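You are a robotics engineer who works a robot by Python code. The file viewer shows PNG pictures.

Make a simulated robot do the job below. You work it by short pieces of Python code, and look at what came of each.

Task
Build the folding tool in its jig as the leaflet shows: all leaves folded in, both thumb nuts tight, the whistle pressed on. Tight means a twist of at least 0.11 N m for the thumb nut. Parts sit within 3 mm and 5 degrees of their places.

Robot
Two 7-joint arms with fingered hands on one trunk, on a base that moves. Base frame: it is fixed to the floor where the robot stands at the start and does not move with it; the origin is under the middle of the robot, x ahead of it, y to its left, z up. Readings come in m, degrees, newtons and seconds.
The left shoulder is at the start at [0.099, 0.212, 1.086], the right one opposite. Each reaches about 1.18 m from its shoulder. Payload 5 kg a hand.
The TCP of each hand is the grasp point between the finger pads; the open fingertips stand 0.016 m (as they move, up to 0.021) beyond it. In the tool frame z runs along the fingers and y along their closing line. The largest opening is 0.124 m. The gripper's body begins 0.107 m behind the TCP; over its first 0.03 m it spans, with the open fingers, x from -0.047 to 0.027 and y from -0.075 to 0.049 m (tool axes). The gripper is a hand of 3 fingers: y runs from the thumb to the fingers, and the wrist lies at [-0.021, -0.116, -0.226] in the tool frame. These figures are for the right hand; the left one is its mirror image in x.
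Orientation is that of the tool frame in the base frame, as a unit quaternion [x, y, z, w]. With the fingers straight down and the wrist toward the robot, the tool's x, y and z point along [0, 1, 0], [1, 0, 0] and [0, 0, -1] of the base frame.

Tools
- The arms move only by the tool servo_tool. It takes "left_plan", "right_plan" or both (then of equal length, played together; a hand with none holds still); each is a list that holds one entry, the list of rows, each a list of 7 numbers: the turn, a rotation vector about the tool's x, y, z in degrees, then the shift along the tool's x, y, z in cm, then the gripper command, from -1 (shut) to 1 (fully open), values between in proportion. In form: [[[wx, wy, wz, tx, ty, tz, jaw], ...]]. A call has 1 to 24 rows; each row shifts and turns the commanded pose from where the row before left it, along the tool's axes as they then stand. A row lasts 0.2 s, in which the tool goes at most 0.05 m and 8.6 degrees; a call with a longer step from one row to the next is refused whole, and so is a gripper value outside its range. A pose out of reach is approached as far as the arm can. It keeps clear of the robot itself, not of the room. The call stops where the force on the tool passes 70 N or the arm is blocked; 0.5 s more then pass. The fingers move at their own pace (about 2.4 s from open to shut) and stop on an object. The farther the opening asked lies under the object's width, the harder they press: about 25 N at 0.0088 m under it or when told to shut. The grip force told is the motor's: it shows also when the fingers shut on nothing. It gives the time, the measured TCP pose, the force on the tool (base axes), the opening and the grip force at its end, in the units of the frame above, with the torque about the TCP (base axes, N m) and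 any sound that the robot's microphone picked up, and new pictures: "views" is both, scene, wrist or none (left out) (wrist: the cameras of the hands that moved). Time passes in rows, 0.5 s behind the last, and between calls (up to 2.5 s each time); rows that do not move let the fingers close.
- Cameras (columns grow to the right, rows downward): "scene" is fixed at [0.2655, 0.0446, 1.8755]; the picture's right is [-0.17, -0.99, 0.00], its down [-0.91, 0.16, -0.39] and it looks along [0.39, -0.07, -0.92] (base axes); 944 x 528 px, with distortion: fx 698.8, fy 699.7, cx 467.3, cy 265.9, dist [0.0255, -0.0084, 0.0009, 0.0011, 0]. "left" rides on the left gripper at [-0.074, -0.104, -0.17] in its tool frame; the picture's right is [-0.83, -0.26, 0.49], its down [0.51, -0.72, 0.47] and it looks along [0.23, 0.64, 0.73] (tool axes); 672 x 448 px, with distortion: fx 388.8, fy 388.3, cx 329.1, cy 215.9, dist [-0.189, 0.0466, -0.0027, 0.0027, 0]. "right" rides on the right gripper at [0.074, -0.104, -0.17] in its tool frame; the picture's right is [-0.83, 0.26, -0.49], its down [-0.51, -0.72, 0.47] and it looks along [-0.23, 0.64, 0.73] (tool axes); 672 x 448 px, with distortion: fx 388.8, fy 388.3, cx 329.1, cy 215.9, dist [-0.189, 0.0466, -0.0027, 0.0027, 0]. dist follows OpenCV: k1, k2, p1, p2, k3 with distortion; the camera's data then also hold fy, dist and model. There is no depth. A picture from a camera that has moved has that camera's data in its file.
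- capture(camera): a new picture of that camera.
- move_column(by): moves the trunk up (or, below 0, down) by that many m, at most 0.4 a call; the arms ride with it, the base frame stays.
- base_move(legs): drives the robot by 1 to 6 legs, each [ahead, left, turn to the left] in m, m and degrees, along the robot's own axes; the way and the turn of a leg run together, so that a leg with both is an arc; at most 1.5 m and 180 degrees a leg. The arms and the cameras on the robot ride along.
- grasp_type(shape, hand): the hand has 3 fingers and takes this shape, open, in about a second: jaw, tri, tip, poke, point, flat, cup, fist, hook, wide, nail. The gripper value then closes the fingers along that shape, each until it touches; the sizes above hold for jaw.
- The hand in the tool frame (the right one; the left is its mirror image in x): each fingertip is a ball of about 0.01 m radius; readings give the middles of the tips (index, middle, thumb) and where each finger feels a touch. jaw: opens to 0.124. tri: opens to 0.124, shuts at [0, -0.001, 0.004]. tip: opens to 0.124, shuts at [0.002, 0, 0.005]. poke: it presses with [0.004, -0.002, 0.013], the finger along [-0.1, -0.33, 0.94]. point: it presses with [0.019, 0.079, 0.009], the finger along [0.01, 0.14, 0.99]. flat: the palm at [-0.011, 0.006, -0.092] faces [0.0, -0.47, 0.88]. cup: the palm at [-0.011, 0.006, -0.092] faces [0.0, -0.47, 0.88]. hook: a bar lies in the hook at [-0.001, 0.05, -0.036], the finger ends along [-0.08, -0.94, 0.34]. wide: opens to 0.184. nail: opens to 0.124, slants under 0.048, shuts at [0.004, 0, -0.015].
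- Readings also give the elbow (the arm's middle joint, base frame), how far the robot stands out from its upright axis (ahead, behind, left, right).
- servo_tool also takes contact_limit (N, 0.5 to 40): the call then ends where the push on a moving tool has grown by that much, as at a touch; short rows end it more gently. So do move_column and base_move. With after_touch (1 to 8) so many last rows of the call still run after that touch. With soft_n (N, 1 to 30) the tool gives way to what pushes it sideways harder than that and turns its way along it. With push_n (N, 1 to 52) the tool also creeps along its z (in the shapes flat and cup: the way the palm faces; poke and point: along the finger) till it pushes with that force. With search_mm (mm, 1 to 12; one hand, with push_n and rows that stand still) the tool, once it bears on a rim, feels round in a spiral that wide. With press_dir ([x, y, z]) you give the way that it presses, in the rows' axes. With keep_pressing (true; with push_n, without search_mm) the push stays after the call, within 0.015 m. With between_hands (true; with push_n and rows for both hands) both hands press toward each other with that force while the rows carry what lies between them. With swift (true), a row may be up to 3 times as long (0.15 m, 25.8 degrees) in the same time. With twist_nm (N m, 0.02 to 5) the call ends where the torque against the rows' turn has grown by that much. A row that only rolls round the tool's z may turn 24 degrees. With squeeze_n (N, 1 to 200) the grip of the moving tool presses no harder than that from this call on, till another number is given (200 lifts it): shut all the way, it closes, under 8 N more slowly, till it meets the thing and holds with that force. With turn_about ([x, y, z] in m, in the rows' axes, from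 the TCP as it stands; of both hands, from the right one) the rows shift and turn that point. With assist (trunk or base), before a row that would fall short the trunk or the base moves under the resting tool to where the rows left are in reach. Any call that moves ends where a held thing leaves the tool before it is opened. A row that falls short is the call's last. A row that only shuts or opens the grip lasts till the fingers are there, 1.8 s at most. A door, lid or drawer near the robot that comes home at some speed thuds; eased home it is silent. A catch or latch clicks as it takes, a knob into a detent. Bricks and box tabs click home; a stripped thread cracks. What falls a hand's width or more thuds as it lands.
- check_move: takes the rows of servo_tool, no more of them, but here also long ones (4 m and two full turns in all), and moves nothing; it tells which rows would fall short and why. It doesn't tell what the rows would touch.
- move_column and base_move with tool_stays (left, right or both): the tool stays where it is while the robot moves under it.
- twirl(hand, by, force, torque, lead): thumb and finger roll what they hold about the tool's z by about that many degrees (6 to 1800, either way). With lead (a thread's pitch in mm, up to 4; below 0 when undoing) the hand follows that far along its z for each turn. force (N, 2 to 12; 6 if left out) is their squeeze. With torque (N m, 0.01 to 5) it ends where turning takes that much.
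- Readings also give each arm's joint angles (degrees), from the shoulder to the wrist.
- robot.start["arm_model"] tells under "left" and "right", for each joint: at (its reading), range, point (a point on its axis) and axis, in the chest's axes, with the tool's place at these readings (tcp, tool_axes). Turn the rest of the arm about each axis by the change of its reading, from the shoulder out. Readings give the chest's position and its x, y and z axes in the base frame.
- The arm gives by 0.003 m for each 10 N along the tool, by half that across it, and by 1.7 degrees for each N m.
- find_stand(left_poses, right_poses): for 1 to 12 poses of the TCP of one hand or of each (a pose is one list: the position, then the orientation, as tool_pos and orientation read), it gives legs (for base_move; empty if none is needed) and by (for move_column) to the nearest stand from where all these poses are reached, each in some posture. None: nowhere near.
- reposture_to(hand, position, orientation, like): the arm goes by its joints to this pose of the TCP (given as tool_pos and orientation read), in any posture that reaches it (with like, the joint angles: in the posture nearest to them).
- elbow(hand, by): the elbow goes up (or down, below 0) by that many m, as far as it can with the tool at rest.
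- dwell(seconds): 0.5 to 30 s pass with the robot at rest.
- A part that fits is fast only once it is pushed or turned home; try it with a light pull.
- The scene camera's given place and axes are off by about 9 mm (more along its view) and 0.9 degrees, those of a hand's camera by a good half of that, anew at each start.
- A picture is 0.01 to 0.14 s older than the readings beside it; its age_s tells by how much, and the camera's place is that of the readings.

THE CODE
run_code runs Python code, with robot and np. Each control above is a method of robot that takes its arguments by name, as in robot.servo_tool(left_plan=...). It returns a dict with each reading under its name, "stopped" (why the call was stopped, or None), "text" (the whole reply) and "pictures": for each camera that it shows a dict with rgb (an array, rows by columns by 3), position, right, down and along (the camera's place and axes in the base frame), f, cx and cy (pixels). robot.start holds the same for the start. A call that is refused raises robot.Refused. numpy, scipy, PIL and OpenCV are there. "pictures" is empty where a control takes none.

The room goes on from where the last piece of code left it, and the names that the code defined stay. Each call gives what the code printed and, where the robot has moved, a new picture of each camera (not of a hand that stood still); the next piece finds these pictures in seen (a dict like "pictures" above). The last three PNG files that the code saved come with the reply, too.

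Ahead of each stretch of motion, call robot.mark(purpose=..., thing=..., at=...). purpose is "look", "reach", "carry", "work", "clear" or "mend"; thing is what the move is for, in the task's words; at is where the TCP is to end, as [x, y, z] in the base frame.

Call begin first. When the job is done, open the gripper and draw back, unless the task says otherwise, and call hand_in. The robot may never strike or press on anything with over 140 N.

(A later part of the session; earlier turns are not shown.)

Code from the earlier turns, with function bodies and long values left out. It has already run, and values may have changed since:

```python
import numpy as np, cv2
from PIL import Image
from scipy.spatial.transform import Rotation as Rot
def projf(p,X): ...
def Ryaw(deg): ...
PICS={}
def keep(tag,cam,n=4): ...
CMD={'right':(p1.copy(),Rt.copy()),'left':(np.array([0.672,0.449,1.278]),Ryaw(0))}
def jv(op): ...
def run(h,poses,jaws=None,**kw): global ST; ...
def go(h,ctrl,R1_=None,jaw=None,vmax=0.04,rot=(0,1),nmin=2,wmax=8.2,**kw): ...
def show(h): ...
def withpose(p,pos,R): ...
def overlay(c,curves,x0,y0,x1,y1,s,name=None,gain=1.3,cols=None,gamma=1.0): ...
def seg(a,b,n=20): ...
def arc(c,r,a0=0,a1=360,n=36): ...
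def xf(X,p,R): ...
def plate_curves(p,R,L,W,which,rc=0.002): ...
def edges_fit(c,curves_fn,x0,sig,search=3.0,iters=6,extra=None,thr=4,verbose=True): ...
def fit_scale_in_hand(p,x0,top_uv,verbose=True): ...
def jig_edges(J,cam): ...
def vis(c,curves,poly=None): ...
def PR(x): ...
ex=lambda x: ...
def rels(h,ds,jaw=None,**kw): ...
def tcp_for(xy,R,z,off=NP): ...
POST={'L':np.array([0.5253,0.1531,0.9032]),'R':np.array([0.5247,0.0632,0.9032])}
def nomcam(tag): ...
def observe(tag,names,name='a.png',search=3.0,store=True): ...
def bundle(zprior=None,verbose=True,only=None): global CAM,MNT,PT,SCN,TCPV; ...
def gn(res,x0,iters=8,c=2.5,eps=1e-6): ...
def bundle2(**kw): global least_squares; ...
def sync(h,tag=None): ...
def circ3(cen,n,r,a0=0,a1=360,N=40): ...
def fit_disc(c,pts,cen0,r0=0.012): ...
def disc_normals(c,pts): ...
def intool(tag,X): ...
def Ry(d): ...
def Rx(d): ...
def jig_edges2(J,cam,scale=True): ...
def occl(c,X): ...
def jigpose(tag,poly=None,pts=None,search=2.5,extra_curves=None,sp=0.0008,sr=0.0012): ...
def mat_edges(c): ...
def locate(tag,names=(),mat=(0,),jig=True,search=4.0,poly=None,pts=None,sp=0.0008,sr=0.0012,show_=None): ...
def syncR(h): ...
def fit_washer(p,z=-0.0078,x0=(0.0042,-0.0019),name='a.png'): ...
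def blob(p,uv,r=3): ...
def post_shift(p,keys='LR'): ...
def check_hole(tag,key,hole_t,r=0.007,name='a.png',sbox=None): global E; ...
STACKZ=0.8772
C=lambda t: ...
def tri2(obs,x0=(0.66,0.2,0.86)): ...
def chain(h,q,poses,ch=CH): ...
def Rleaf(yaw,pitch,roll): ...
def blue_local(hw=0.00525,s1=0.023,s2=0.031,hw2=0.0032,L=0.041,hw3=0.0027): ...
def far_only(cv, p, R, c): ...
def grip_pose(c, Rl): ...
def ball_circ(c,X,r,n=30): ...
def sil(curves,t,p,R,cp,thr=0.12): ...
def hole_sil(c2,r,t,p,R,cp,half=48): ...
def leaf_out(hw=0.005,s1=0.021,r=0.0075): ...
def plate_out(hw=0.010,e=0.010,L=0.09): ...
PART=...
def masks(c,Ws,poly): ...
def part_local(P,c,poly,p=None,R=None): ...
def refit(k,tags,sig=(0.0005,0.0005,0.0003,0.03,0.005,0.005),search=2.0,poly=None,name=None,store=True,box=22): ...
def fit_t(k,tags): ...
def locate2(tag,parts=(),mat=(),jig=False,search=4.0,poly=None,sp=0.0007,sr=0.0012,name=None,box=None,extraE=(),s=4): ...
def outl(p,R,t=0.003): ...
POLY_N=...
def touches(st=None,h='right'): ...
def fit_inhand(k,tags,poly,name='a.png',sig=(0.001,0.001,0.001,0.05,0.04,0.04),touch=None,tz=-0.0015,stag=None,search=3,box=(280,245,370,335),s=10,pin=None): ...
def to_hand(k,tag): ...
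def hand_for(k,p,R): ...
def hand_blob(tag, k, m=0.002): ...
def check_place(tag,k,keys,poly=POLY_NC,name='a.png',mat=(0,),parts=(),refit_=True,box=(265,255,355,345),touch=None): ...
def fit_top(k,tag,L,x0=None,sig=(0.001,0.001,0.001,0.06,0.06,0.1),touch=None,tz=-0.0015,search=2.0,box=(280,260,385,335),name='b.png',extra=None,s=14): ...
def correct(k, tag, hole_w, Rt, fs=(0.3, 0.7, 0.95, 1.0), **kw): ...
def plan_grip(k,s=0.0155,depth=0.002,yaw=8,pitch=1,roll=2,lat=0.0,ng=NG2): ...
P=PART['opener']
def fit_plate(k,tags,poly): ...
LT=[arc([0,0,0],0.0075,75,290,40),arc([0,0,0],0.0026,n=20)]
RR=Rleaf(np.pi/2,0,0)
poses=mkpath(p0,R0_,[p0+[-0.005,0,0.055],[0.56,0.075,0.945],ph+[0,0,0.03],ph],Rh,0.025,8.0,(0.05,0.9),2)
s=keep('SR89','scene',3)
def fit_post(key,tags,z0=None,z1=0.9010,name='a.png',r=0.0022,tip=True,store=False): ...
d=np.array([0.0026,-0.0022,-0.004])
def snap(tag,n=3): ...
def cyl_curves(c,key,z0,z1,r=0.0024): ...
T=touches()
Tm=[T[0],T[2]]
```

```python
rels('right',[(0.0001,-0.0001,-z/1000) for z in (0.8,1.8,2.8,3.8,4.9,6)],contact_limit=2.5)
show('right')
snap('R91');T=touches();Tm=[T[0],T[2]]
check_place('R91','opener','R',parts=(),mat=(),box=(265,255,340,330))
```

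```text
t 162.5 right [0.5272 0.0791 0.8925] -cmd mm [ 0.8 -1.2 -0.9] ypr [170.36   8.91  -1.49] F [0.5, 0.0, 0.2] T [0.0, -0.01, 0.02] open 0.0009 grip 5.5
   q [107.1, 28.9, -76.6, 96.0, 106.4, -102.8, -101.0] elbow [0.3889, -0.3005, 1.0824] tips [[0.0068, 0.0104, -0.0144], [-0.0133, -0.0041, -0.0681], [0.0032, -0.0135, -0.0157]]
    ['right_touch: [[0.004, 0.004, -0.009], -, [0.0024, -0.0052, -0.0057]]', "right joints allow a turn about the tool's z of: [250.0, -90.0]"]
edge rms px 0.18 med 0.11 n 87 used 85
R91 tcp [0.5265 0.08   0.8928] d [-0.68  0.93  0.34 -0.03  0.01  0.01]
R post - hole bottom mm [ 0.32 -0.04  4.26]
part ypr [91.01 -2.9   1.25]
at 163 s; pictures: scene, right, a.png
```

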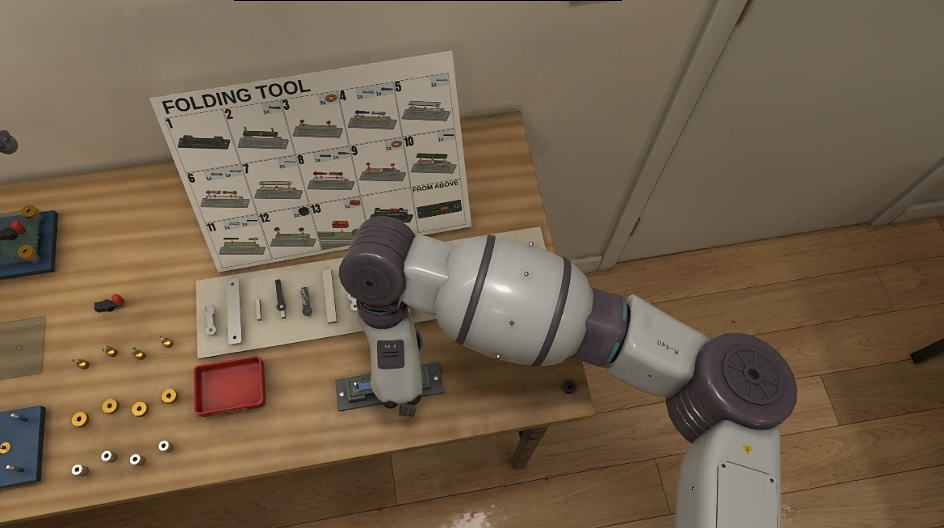

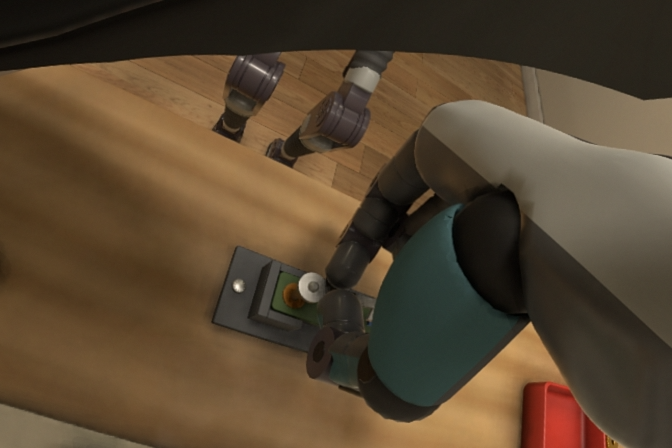

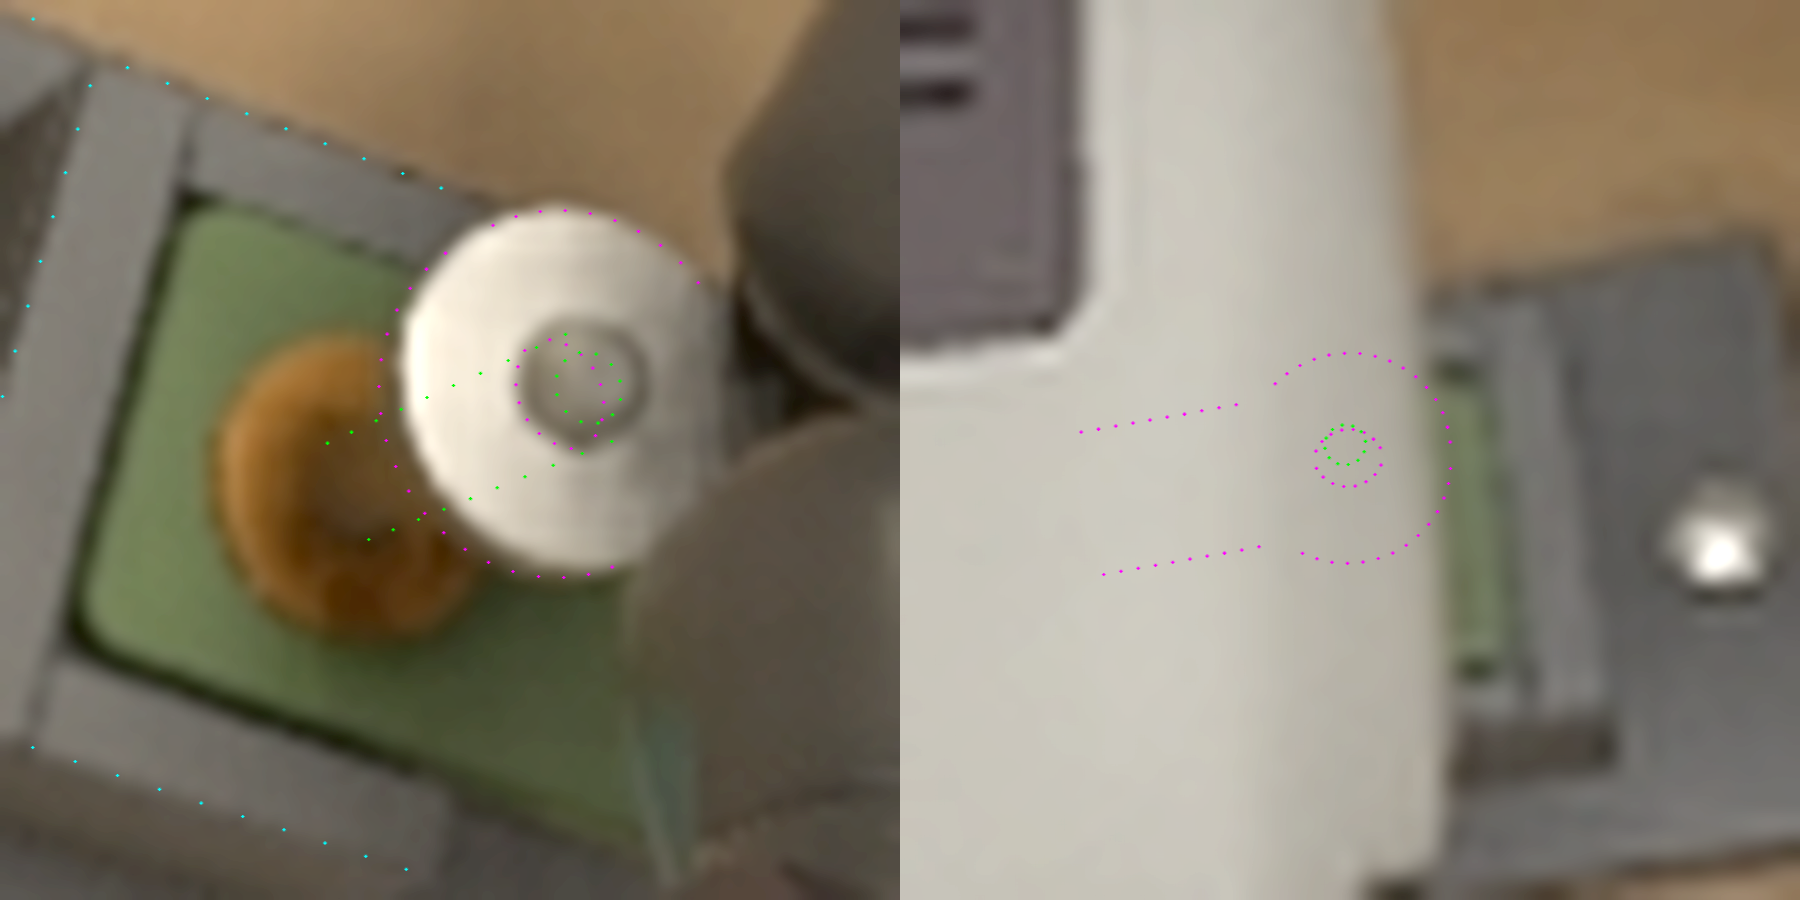

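```python
rels('right',[(0.0001,0,-z/1000) for z in (1.5,3.5,5.5,7.7,10,12.3,14.5,16.5,18,19.3)],contact_limit=2.5)
show('right')
snap('R92');T=touches();Tm=[T[0],T[2]]
check_place('R92','opener','R',parts=(),mat=(),box=(265,245,345,325))
```

```text
t 164.9 right [0.5287 0.0809 0.8724] -cmd mm [ 2.2  0.6 -1.7] ypr [170.36   8.91  -1.49] F [-1.0, -0.5, -0.2] T [-0.01, 0.0, -0.03] open 0.0009 grip 4.9
   q [105.8, 28.9, -77.0, 95.5, 105.0, -102.1, -102.0] elbow [0.3843, -0.3006, 1.0732] tips [[0.0068, 0.0104, -0.0144], [-0.0133, -0.0041, -0.0681], [0.002, -0.0117, -0.0163]]
    ['right_touch: [[0.0038, 0.0046, -0.0079], -, [0.0018, -0.0044, -0.0065]]', "right joints allow a turn about the tool's z of: [250.0, -90.0]"]
edge rms px 0.15 med 0.12 n 86 used 86
R92 tcp [0.5276 0.0799 0.8738] d [-1.05 -1.02  1.39 -0.05 -0.01  0.03]
R post - hole bottom mm [-0.8   0.11 23.3 ]
part ypr [91.03 -2.88  1.23]
at 165 s; pictures: scene, right, a.png
```

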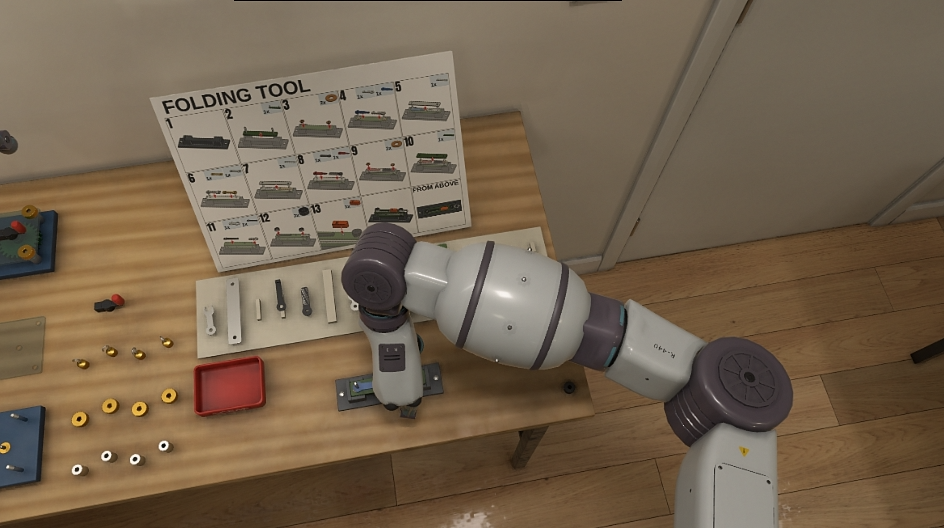

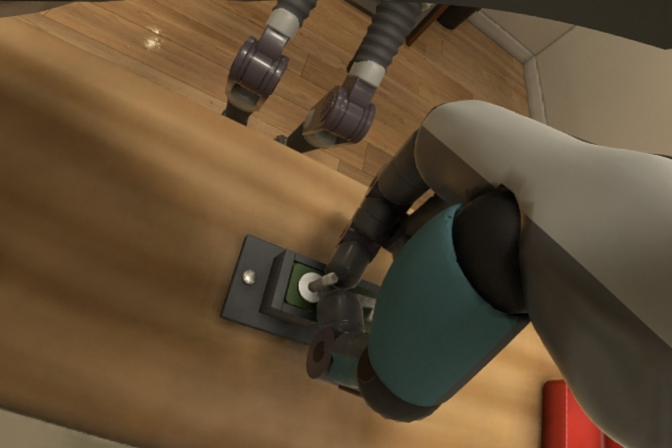

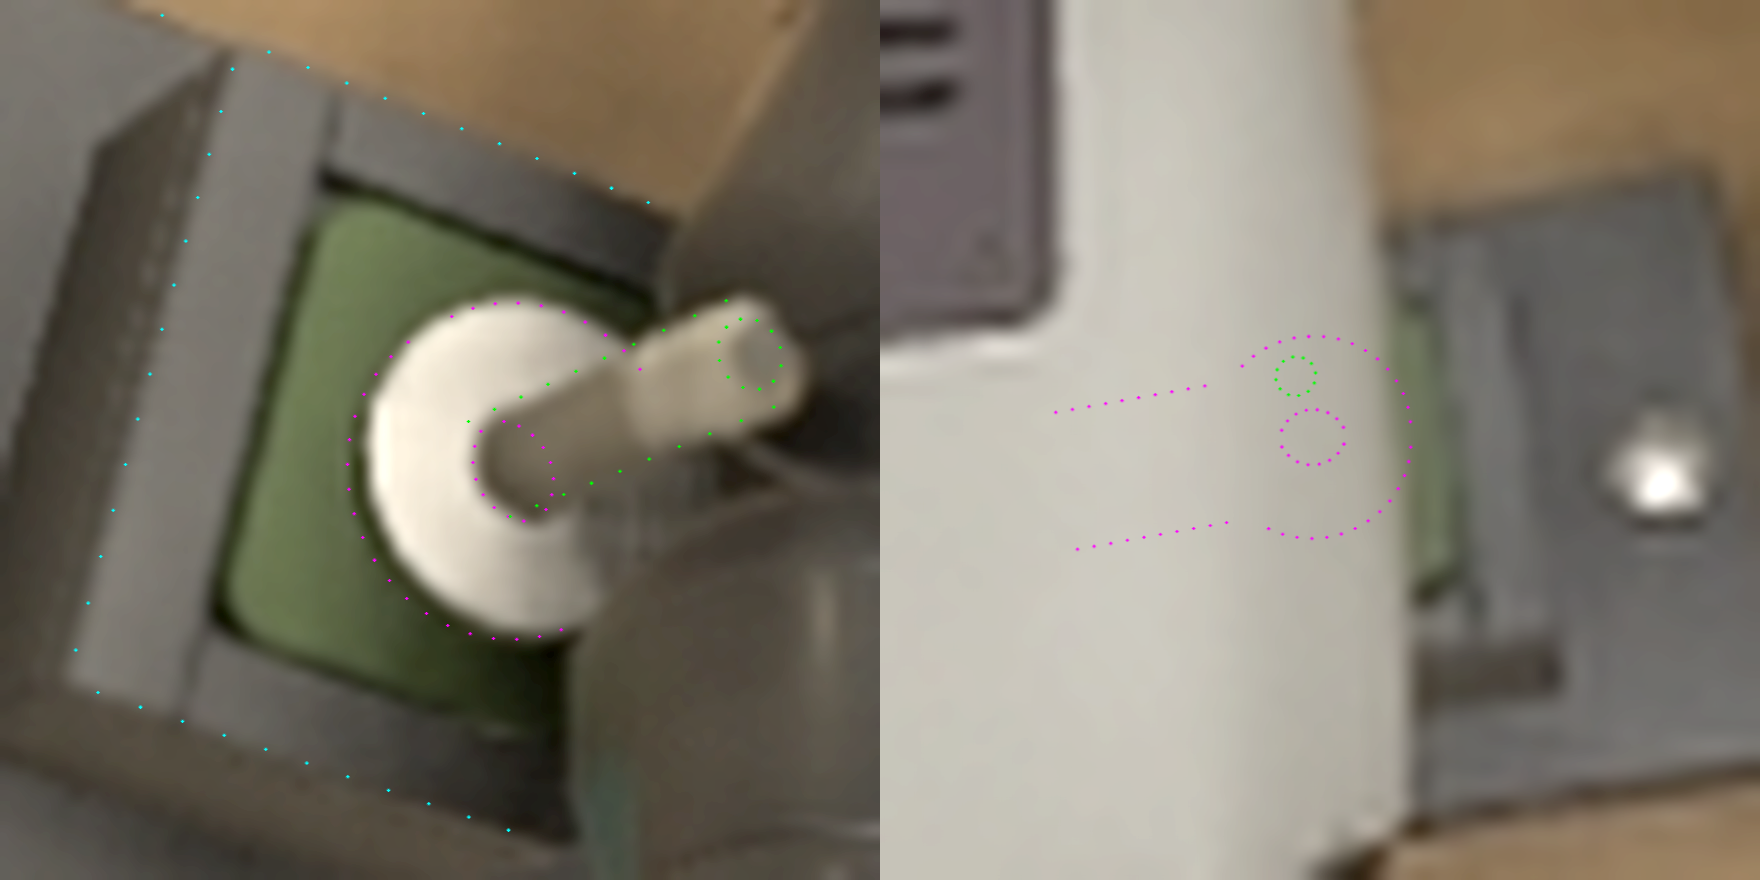

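```python
sync('right','R92');syncR('right')
robot.mark(purpose='clear',thing='opener leaf',at=[0.527,0.083,0.913])
rels('right',[(0,0,0),(0,0,0),(-0.0005,0.0003,0.002),(-0.001,0.001,0.011),(-0.001,0.002,0.024),(-0.001,0.003,0.035),(-0.001,0.003,0.039)],jaw=jv(0.013))
show('right')
snap('R93')
tp,tR,E=locate2('R93',[],mat=(),jig=True,poly=POLY_N,search=5)
P['p']=np.r_[POST['R'][:2],0.8802];P['R']=RR
overlay(CAM['R93'],[xf(X,P['p'],P['R']) for X in leaf_out()],230,260,380,380,9,'a.png',gain=1.6,gamma=0.75,cols=[(255,0,255)]*9)
```

```text
t 167.6 right [0.5279 0.0826 0.9124] -cmd mm [ 1.3 -0.3 -0.4] ypr [170.36   8.91  -1.49] F [0.8, 0.0, -0.4] T [-0.01, -0.01, -0.03] open 0.0137 grip 0.1
   q [111.5, 29.1, -79.9, 96.1, 109.9, -101.0, -100.9] elbow [0.3976, -0.3018, 1.1102] tips [[0.0048, 0.0171, -0.0151], [-0.0127, -0.0036, -0.0567], [0.0031, -0.0182, -0.016]]
    ["right joints allow a turn about the tool's z of: [250.0, -90.0]"]
edge rms px 0.12 med 0.11 n 115 used 101
R93 tcp [0.5265 0.083  0.9123] d [-1.36  0.4  -0.15 -0.01  0.    0.04]
at 168 s; pictures: scene, right, a.png
```

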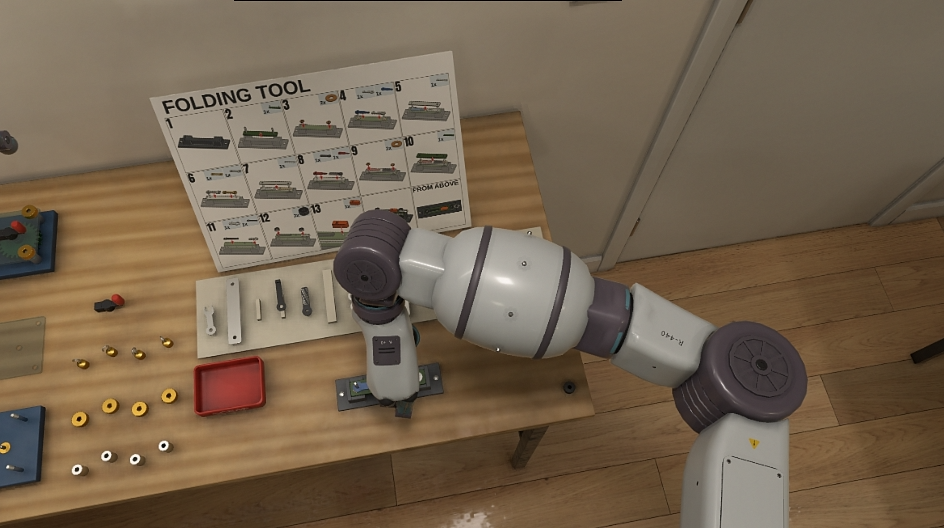

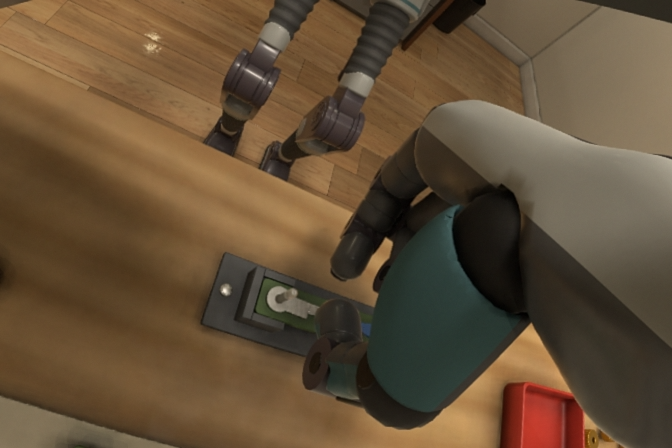

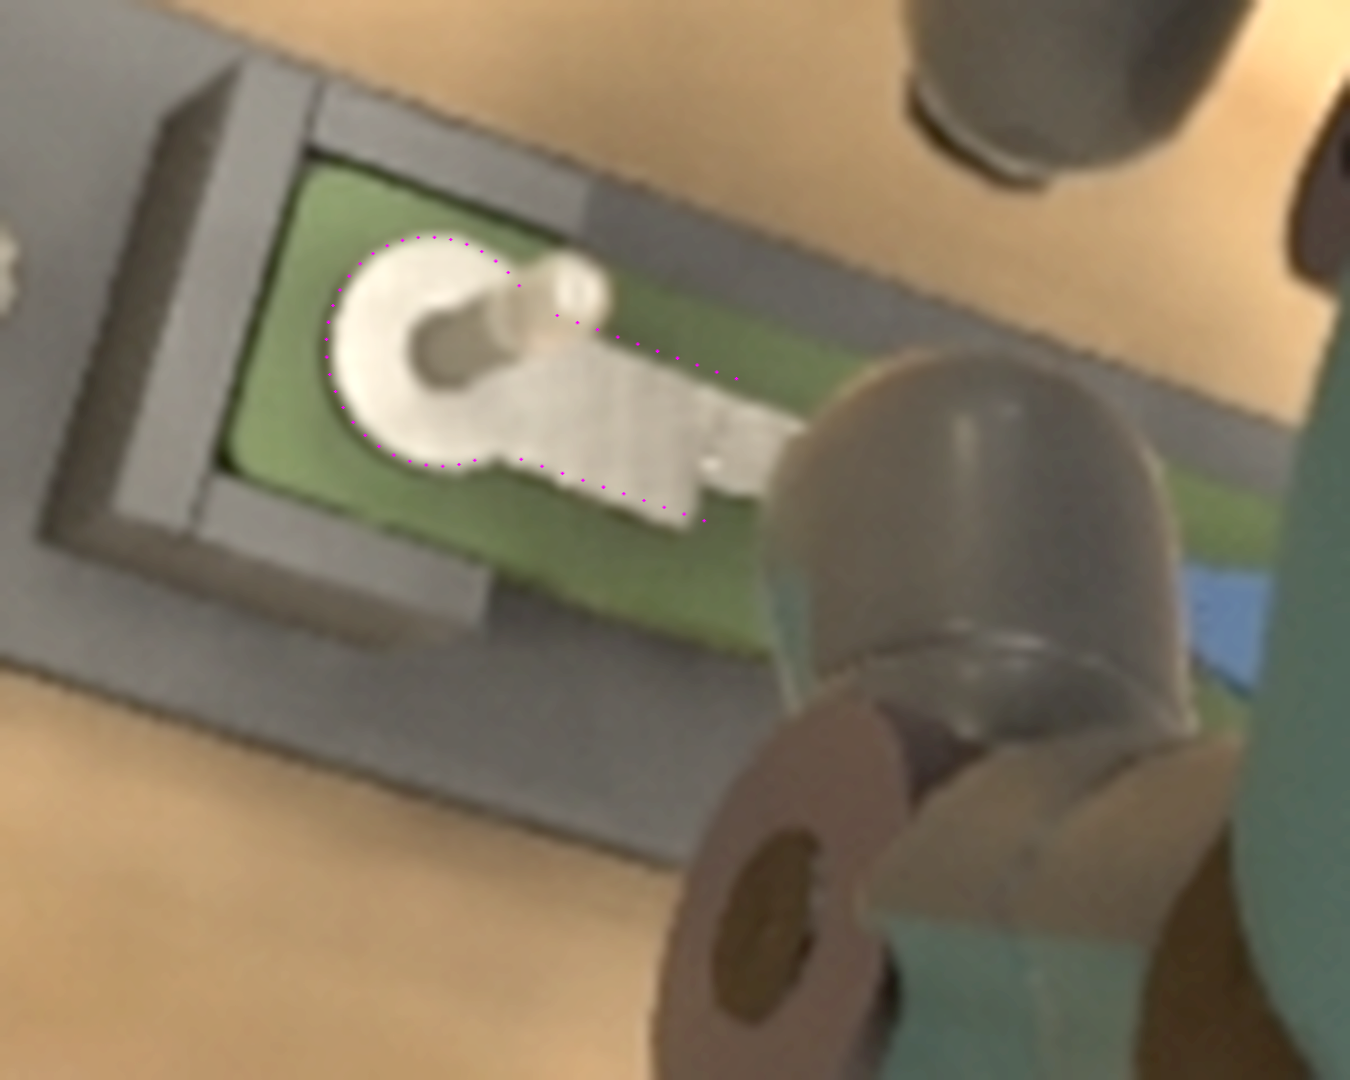

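```python
def fit_placed(k,tags,L,name='a.png',sig=(0.0005,0.0005,0.0002,0.05,0.01,0.005),search=2.5,pad=45,s=7,poly=None):
    P=PART[k];cams=[C(t) for t in tags];p0,R0=P['p'].copy(),P['R'].copy()
    Ls=[]
    for c in cams:
        o=[]
        for X,m in zip(L,vis(c,[xf(X,p0,R0) for X in L],(poly or POLY_N) if c['cam']!='scene' else [])):
            if m.sum()>2: o.append(X[m])
        Ls.append(o)
    f=lambda x:[[xf(X,p0+x[:3],R0@Rleaf(*x[3:6])) for X in L_] for L_ in Ls]
    x=edges_fit(cams,f,np.zeros(6),sig,search=search);P['p'],P['R']=p0+x[:3],R0@Rleaf(*x[3:6])
    print(k,P['p'],'ypr',np.round(Rot.from_matrix(P['R']).as_euler('ZYX',degrees=True),2))
    ims=[]
    for c,cv in zip(cams,f(x)):
        u,v=np.round(projf(c,P['p']+P['R']@[0.017,0,0])[0]).astype(int);h,w=c['rgb'].shape[:2];u=int(np.clip(u,pad,w-1-pad));v=int(np.clip(v,pad,h-1-pad))
        ims.append(overlay(c,cv,u-pad,v-pad,u+pad,v+pad,s,gain=1.4,gamma=0.8,cols=[(255,0,255)]*30))
    if name: Image.fromarray(np.hstack(ims)).save(name)
LO=[arc([0,0,0],0.0075,110,310,24),seg([0.0075,-0.005,0],[0.019,-0.005,0],10),seg([0.019,0.005,0],[0.010,0.005,0],8),seg([0.034,0.0056,0],[0.021,0.005,0],8)]
fit_placed('opener',['R93'],LO[:3],s=10)
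LB=[arc([0,0,0],0.0075,50,310,24),seg([0.021,0.005,0],[0.0075,0.005,0],10),seg([0.0075,-0.005,0],[0.021,-0.005,0],10),seg([0.040,0.003,0],[0.031,0.003,0],8),seg([0.031,-0.003,0],[0.040,-0.003,0],8)]
PART['blue']['R']=Rleaf(-np.pi/2,np.radians(-1.5),0)
fit_placed('blue',['SR88','SR84'],LB,name='b.png',pad=22,s=16)
```

```text
edge rms px 0.12 med 0.08 n 42 used 42
opener [0.5258 0.063  0.8802] ypr [86.41  0.11 -0.02]
edge rms px 0.24 med 0.17 n 120 used 120
blue [0.5269 0.1528 0.8802] ypr [-92.16   1.5   -0.11]
at 168 s; pictures: a.png, b.png
```

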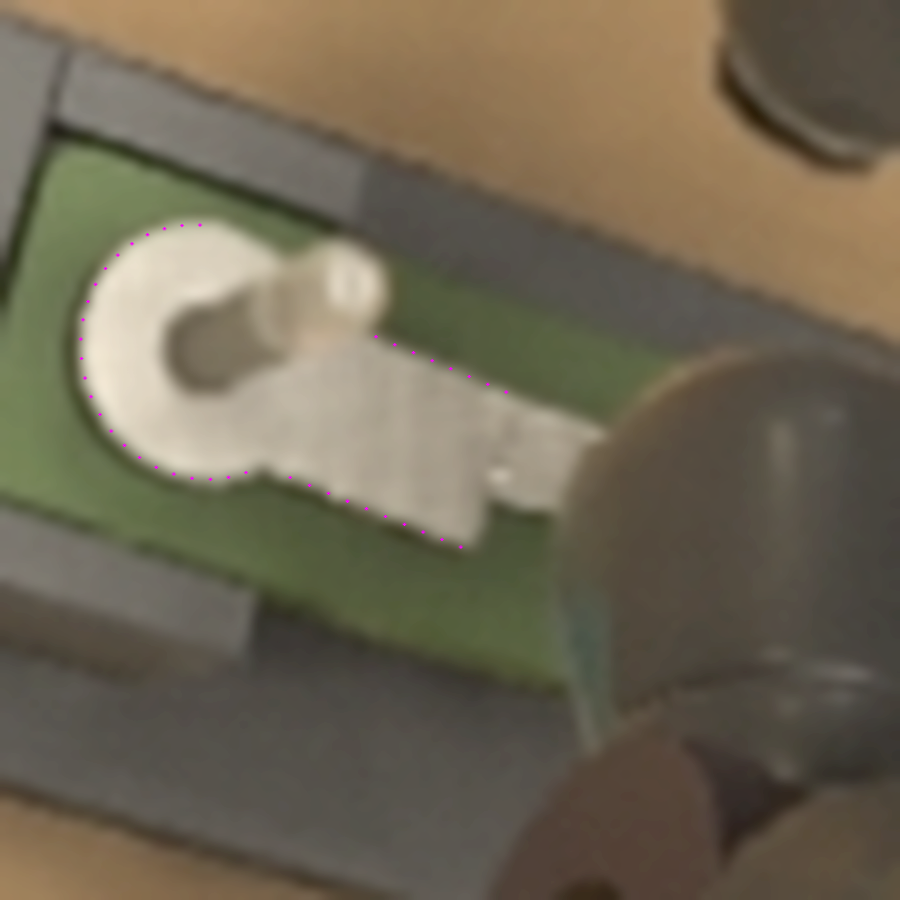

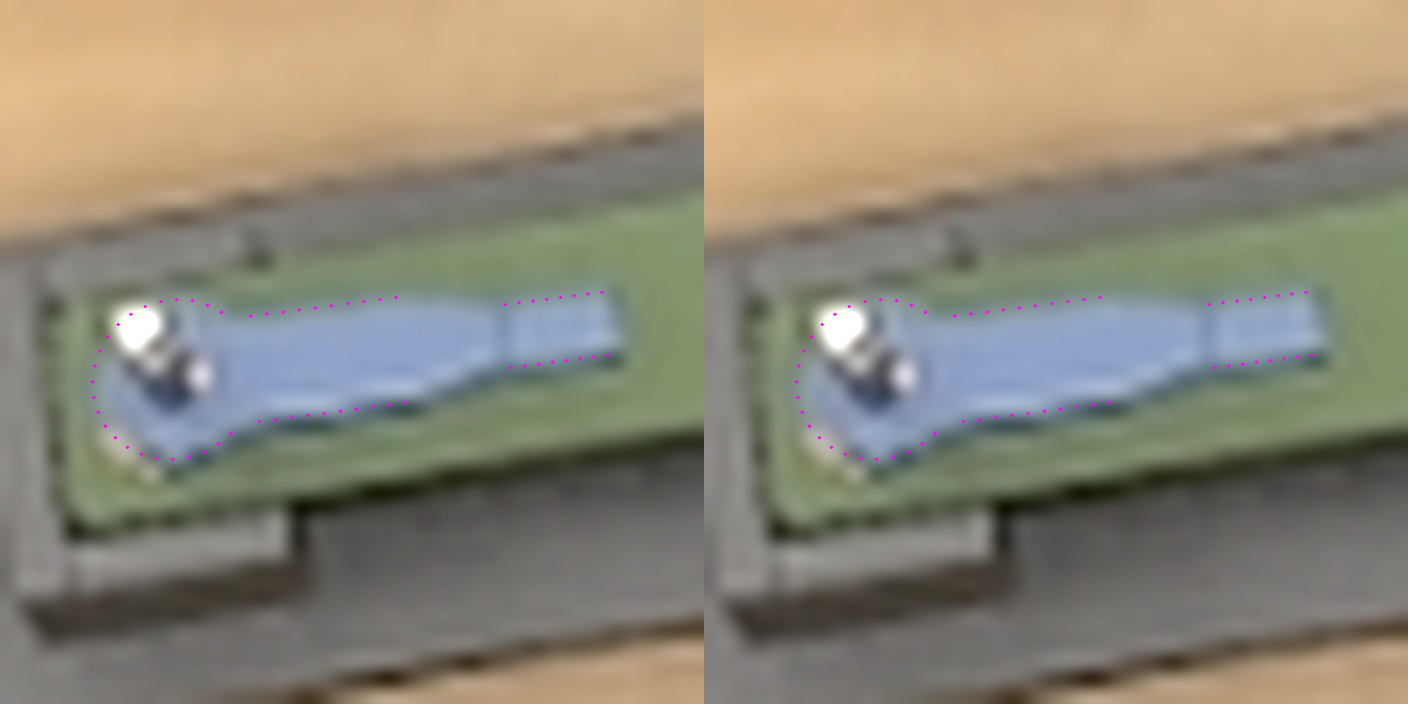

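```python
P=PART['opener'];P['R']=Rleaf(np.radians(86.8),np.radians(-1.5),0)
hook=P['p']+P['R']@[0.035,-0.0064,-0.0015];print(hook)
TT=np.array([0.003,-0.0103,-0.0067])
Rn2=Ryaw(172)
tgt=np.array([hook[0]+0.003,hook[1],0.8777+0.005])-Rn2@TT;print(tgt)
robot.mark(purpose='work',thing='opener leaf',at=[float(v) for v in tgt+[-0.005,0,-0.005]])
sync('right','R93');syncR('right');p0=CMD['right'][0]
go('right',[[tgt[0],tgt[1],p0[2]-0.005],tgt],Rn2,vmax=0.010,nmin=6)
show('right');snap('R94')
tp,tR,E=locate2('R94',[],mat=(),jig=True,poly=POLY_N,search=5)
print('thumb tip - hook mm',np.round((tp+tR@TT-hook)*1000,2))
overlay(CAM['R94'],[xf(X,P['p'],P['R']) for X in LO]+[hook[None]],220,230,380,360,9,'a.png',gain=1.8,gamma=0.75,cols=[(255,0,255)]*9)
```

```text
[0.5342 0.0975 0.8778]
[0.5274 0.1019 0.876 ]
t 169.3 right [0.5271 0.0997 0.8761] -cmd mm [-0.3 -2.2  0.1] ypr [172.3    0.05  -0.41] F [-0.2, 1.1, 0.4] T [0.0, 0.01, 0.0] open 0.0137 grip 0.1
   q [108.0, 24.6, -80.5, 87.8, 113.5, -104.7, -104.8] elbow [0.4041, -0.268, 1.0824] tips [[0.0048, 0.0171, -0.0151], [-0.0127, -0.0036, -0.0567], [0.0031, -0.0182, -0.016]]
    ["right joints allow a turn about the tool's z of: [260.0, -80.0]"]
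edge rms px 0.16 med 0.12 n 93 used 92
R94 tcp [0.5261 0.101  0.8757] d [-0.96  1.26 -0.43 -0.03 -0.02  0.01]
thumb tip - hook mm [ 1.76 -0.96  4.55]
at 169 s; pictures: scene, right, a.png
```

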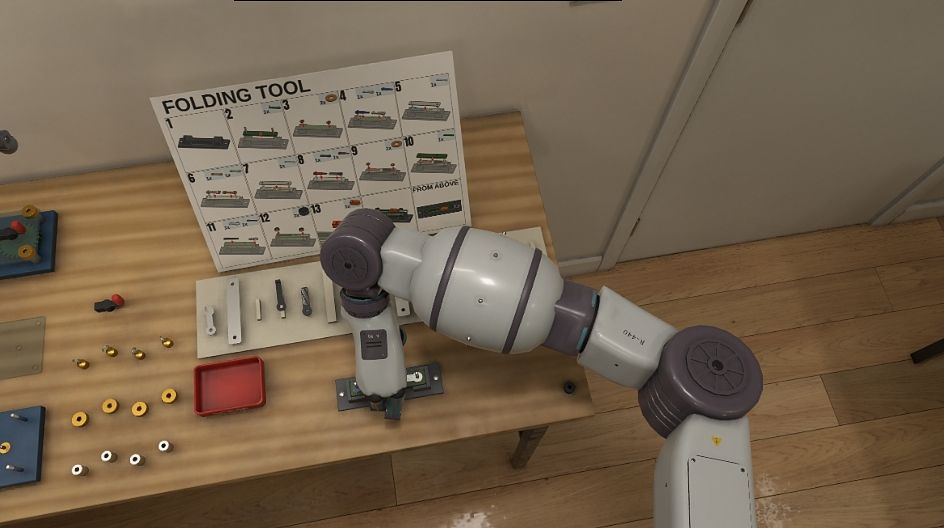

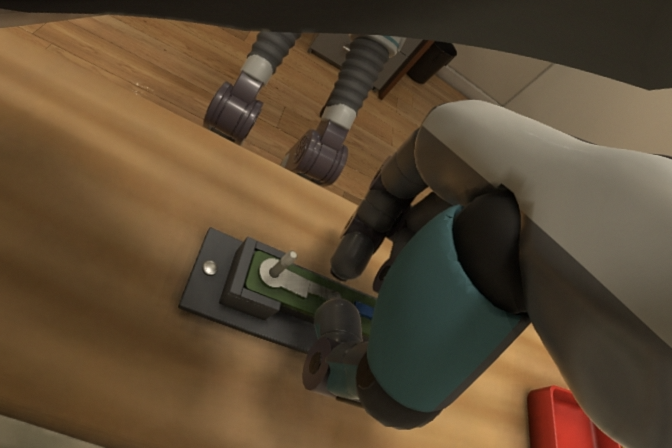

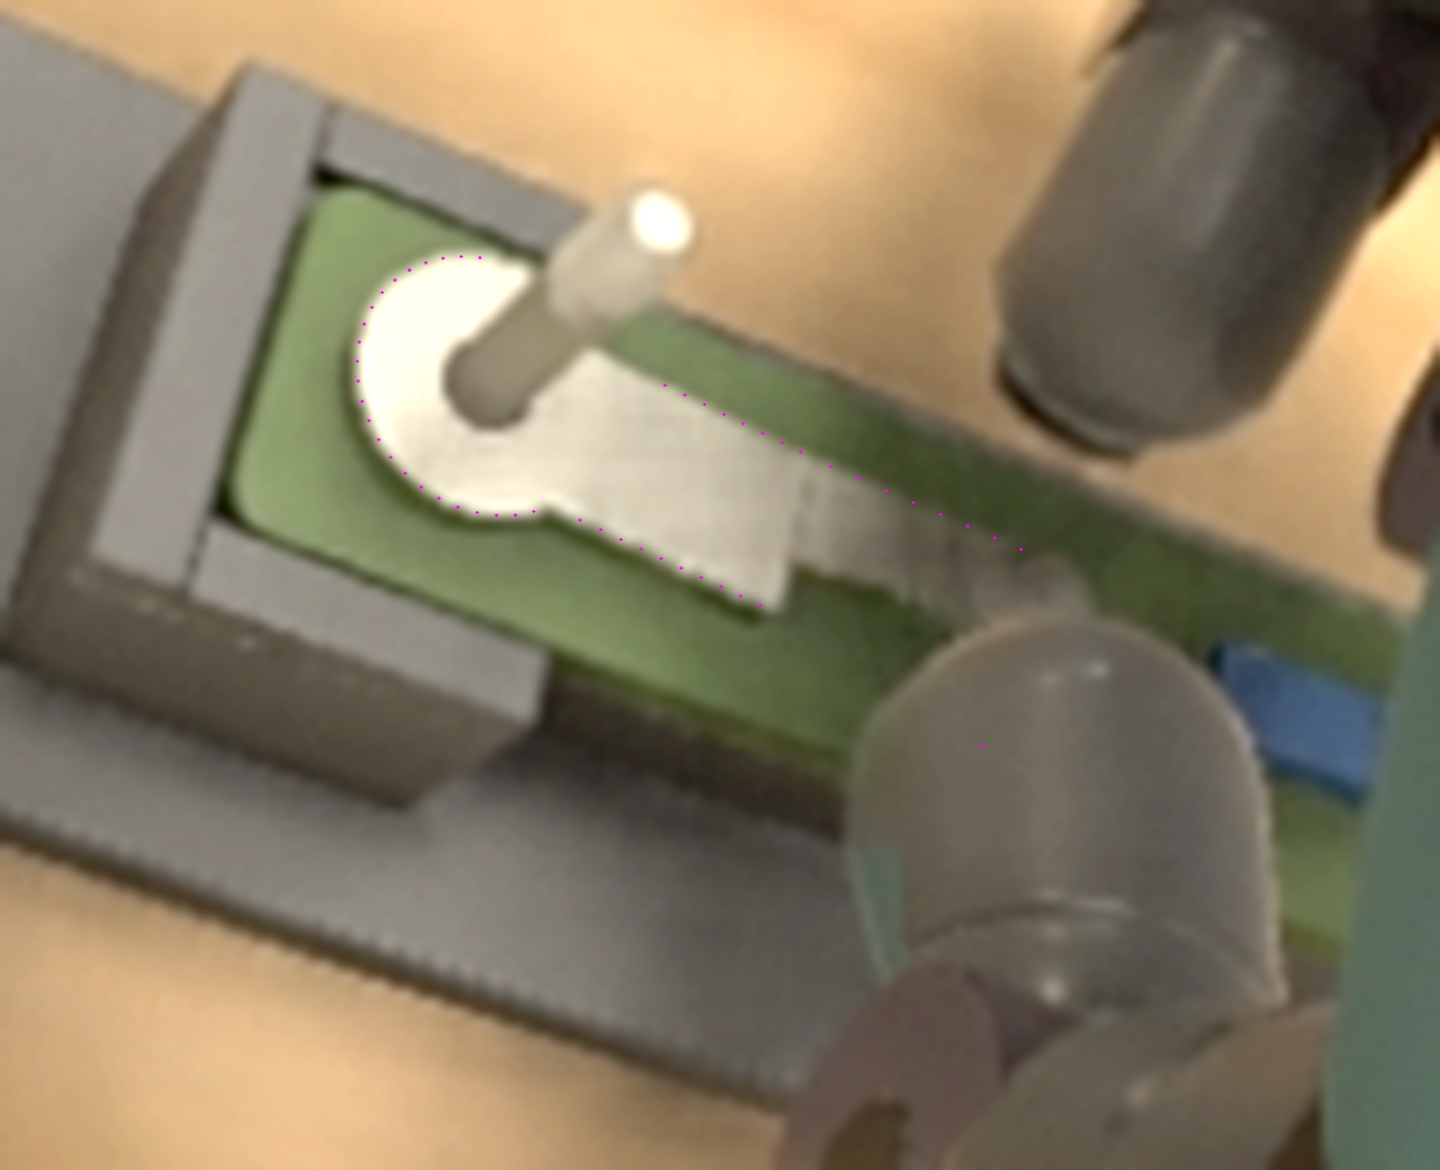

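```python
sync('right','R94');syncR('right')
rels('right',[(0,0.0003,-0.0018),(0,0.0005,-0.0036),(-0.0004,0.0005,-0.0044),(-0.0013,0.0005,-0.0044),(-0.0022,0.0005,-0.0044),(-0.0029,0.0005,-0.0044)],contact_limit=2.5)
show('right');snap('R95')
tp,tR,E=locate2('R95',[],mat=(),jig=True,poly=POLY_N,search=5)
print('thumb tip - hook mm',np.round((tp+tR@TT-hook)*1000,2))
fit_placed('opener',['R95'],LO,s=10,sig=(0.0005,0.0005,0.0002,0.05,0.003,0.003),search=3.5)
```

```text
!! stopped in row 5 (right hand): the force on the tool changed by as much as was asked; the commanded pose now lies on the row's line, as far along as the tool got []
t 170.8 right [0.5272 0.101  0.8711] -cmd mm [ 4.  -0.5 -0.2] ypr [172.13   0.13  -0.5 ] F [0.0, 0.6, 0.8] T [0.01, 0.03, 0.03] open 0.014 grip 0.1
   q [107.9, 24.6, -80.7, 87.8, 113.2, -104.4, -104.9] elbow [0.4034, -0.2688, 1.0816] tips [[0.0048, 0.0171, -0.0151], [-0.0127, -0.0036, -0.0567], [0.0031, -0.0182, -0.016]]
    ["right joints allow a turn about the tool's z of: [260.0, -80.0]", "stopped in row 5 (right hand): the force on the tool changed by as much as was asked; the commanded pose now lies on the row's line, as far along as the tool got"]
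edge rms px 0.18 med 0.15 n 93 used 92
R95 tcp [0.5261 0.1017 0.8709] d [-1.07  0.75 -0.25 -0.04 -0.03  0.04]
thumb tip - hook mm [ 1.73 -0.2  -0.25]
edge rms px 0.12 med 0.11 n 47 used 47
opener [0.5258 0.063  0.8803] ypr [86.7   1.51  0.03]
at 171 s; pictures: scene, right, a.png
```

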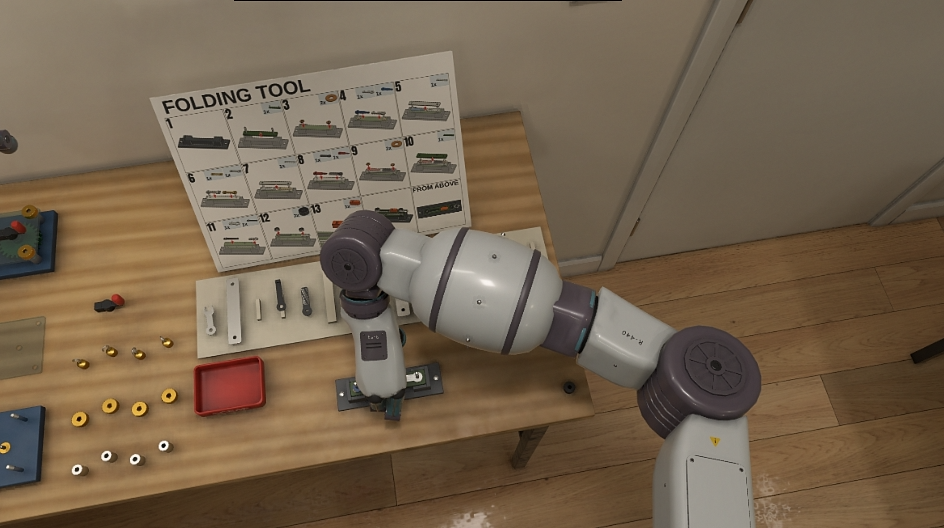

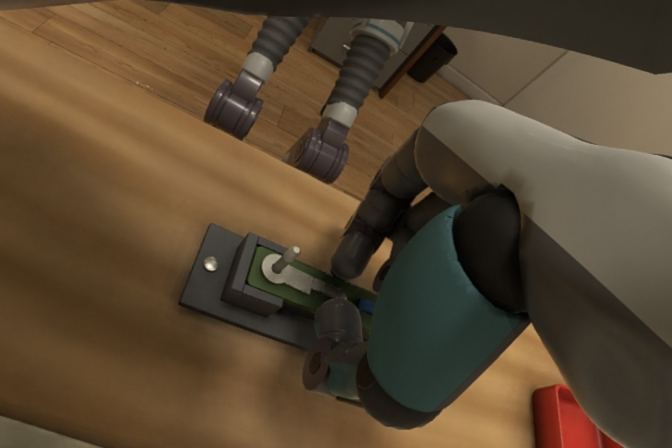

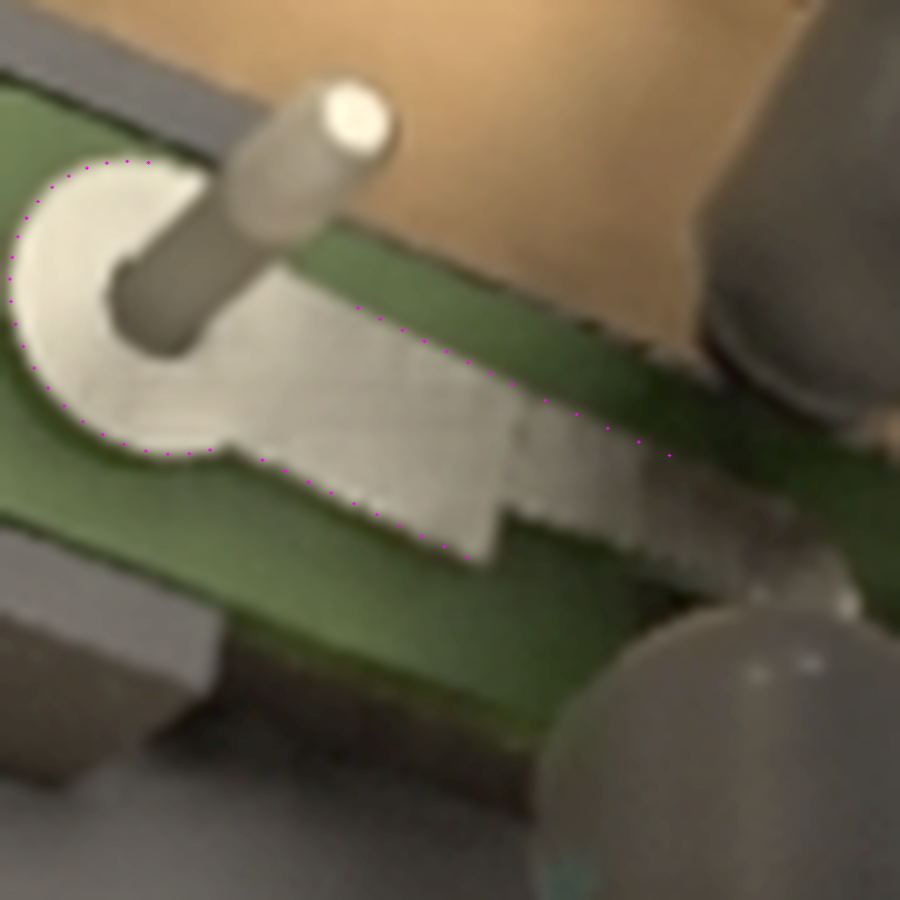

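```python
sync('right','R95');syncR('right')
rels('right',[(-0.0002,0,0.0005),(-0.001,0,0.0006),(-0.002,0,0.0006),(-0.0028,0,0.0006)])
show('right');snap('R96')
tp,tR,E=locate2('R96',[],mat=(),jig=True,poly=POLY_N,search=5)
print('thumb tip - hook mm',np.round((tp+tR@TT-hook)*1000,2))
fit_placed('opener',['R96'],LO,s=10,sig=(0.0005,0.0005,0.0002,0.05,0.003,0.003),search=3.5)
```

```text
t 172.1 right [0.5239 0.102  0.8718] -cmd mm [0.6 0.3 0.3] ypr [172.13   0.13  -0.5 ] F [-0.5, 0.9, -0.3] T [0.02, 0.08, -0.02] open 0.014 grip 0.0
   q [110.2, 25.0, -84.0, 88.3, 115.4, -102.1, -105.4] elbow [0.4075, -0.2673, 1.0972] tips [[0.0048, 0.0171, -0.0151], [-0.0127, -0.0036, -0.0567], [0.0031, -0.0182, -0.016]]
    ["right joints allow a turn about the tool's z of: [250.0, -80.0]"]
edge rms px 0.16 med 0.12 n 93 used 92
R96 tcp [0.5229 0.1025 0.8722] d [-1.03  0.55  0.42 -0.05 -0.02  0.03]
thumb tip - hook mm [-1.53  0.6   1.11]
edge rms px 0.11 med 0.09 n 48 used 48
opener [0.5258 0.0631 0.8803] ypr [87.97  1.51  0.08]
at 172 s; pictures: scene, right, a.png
```

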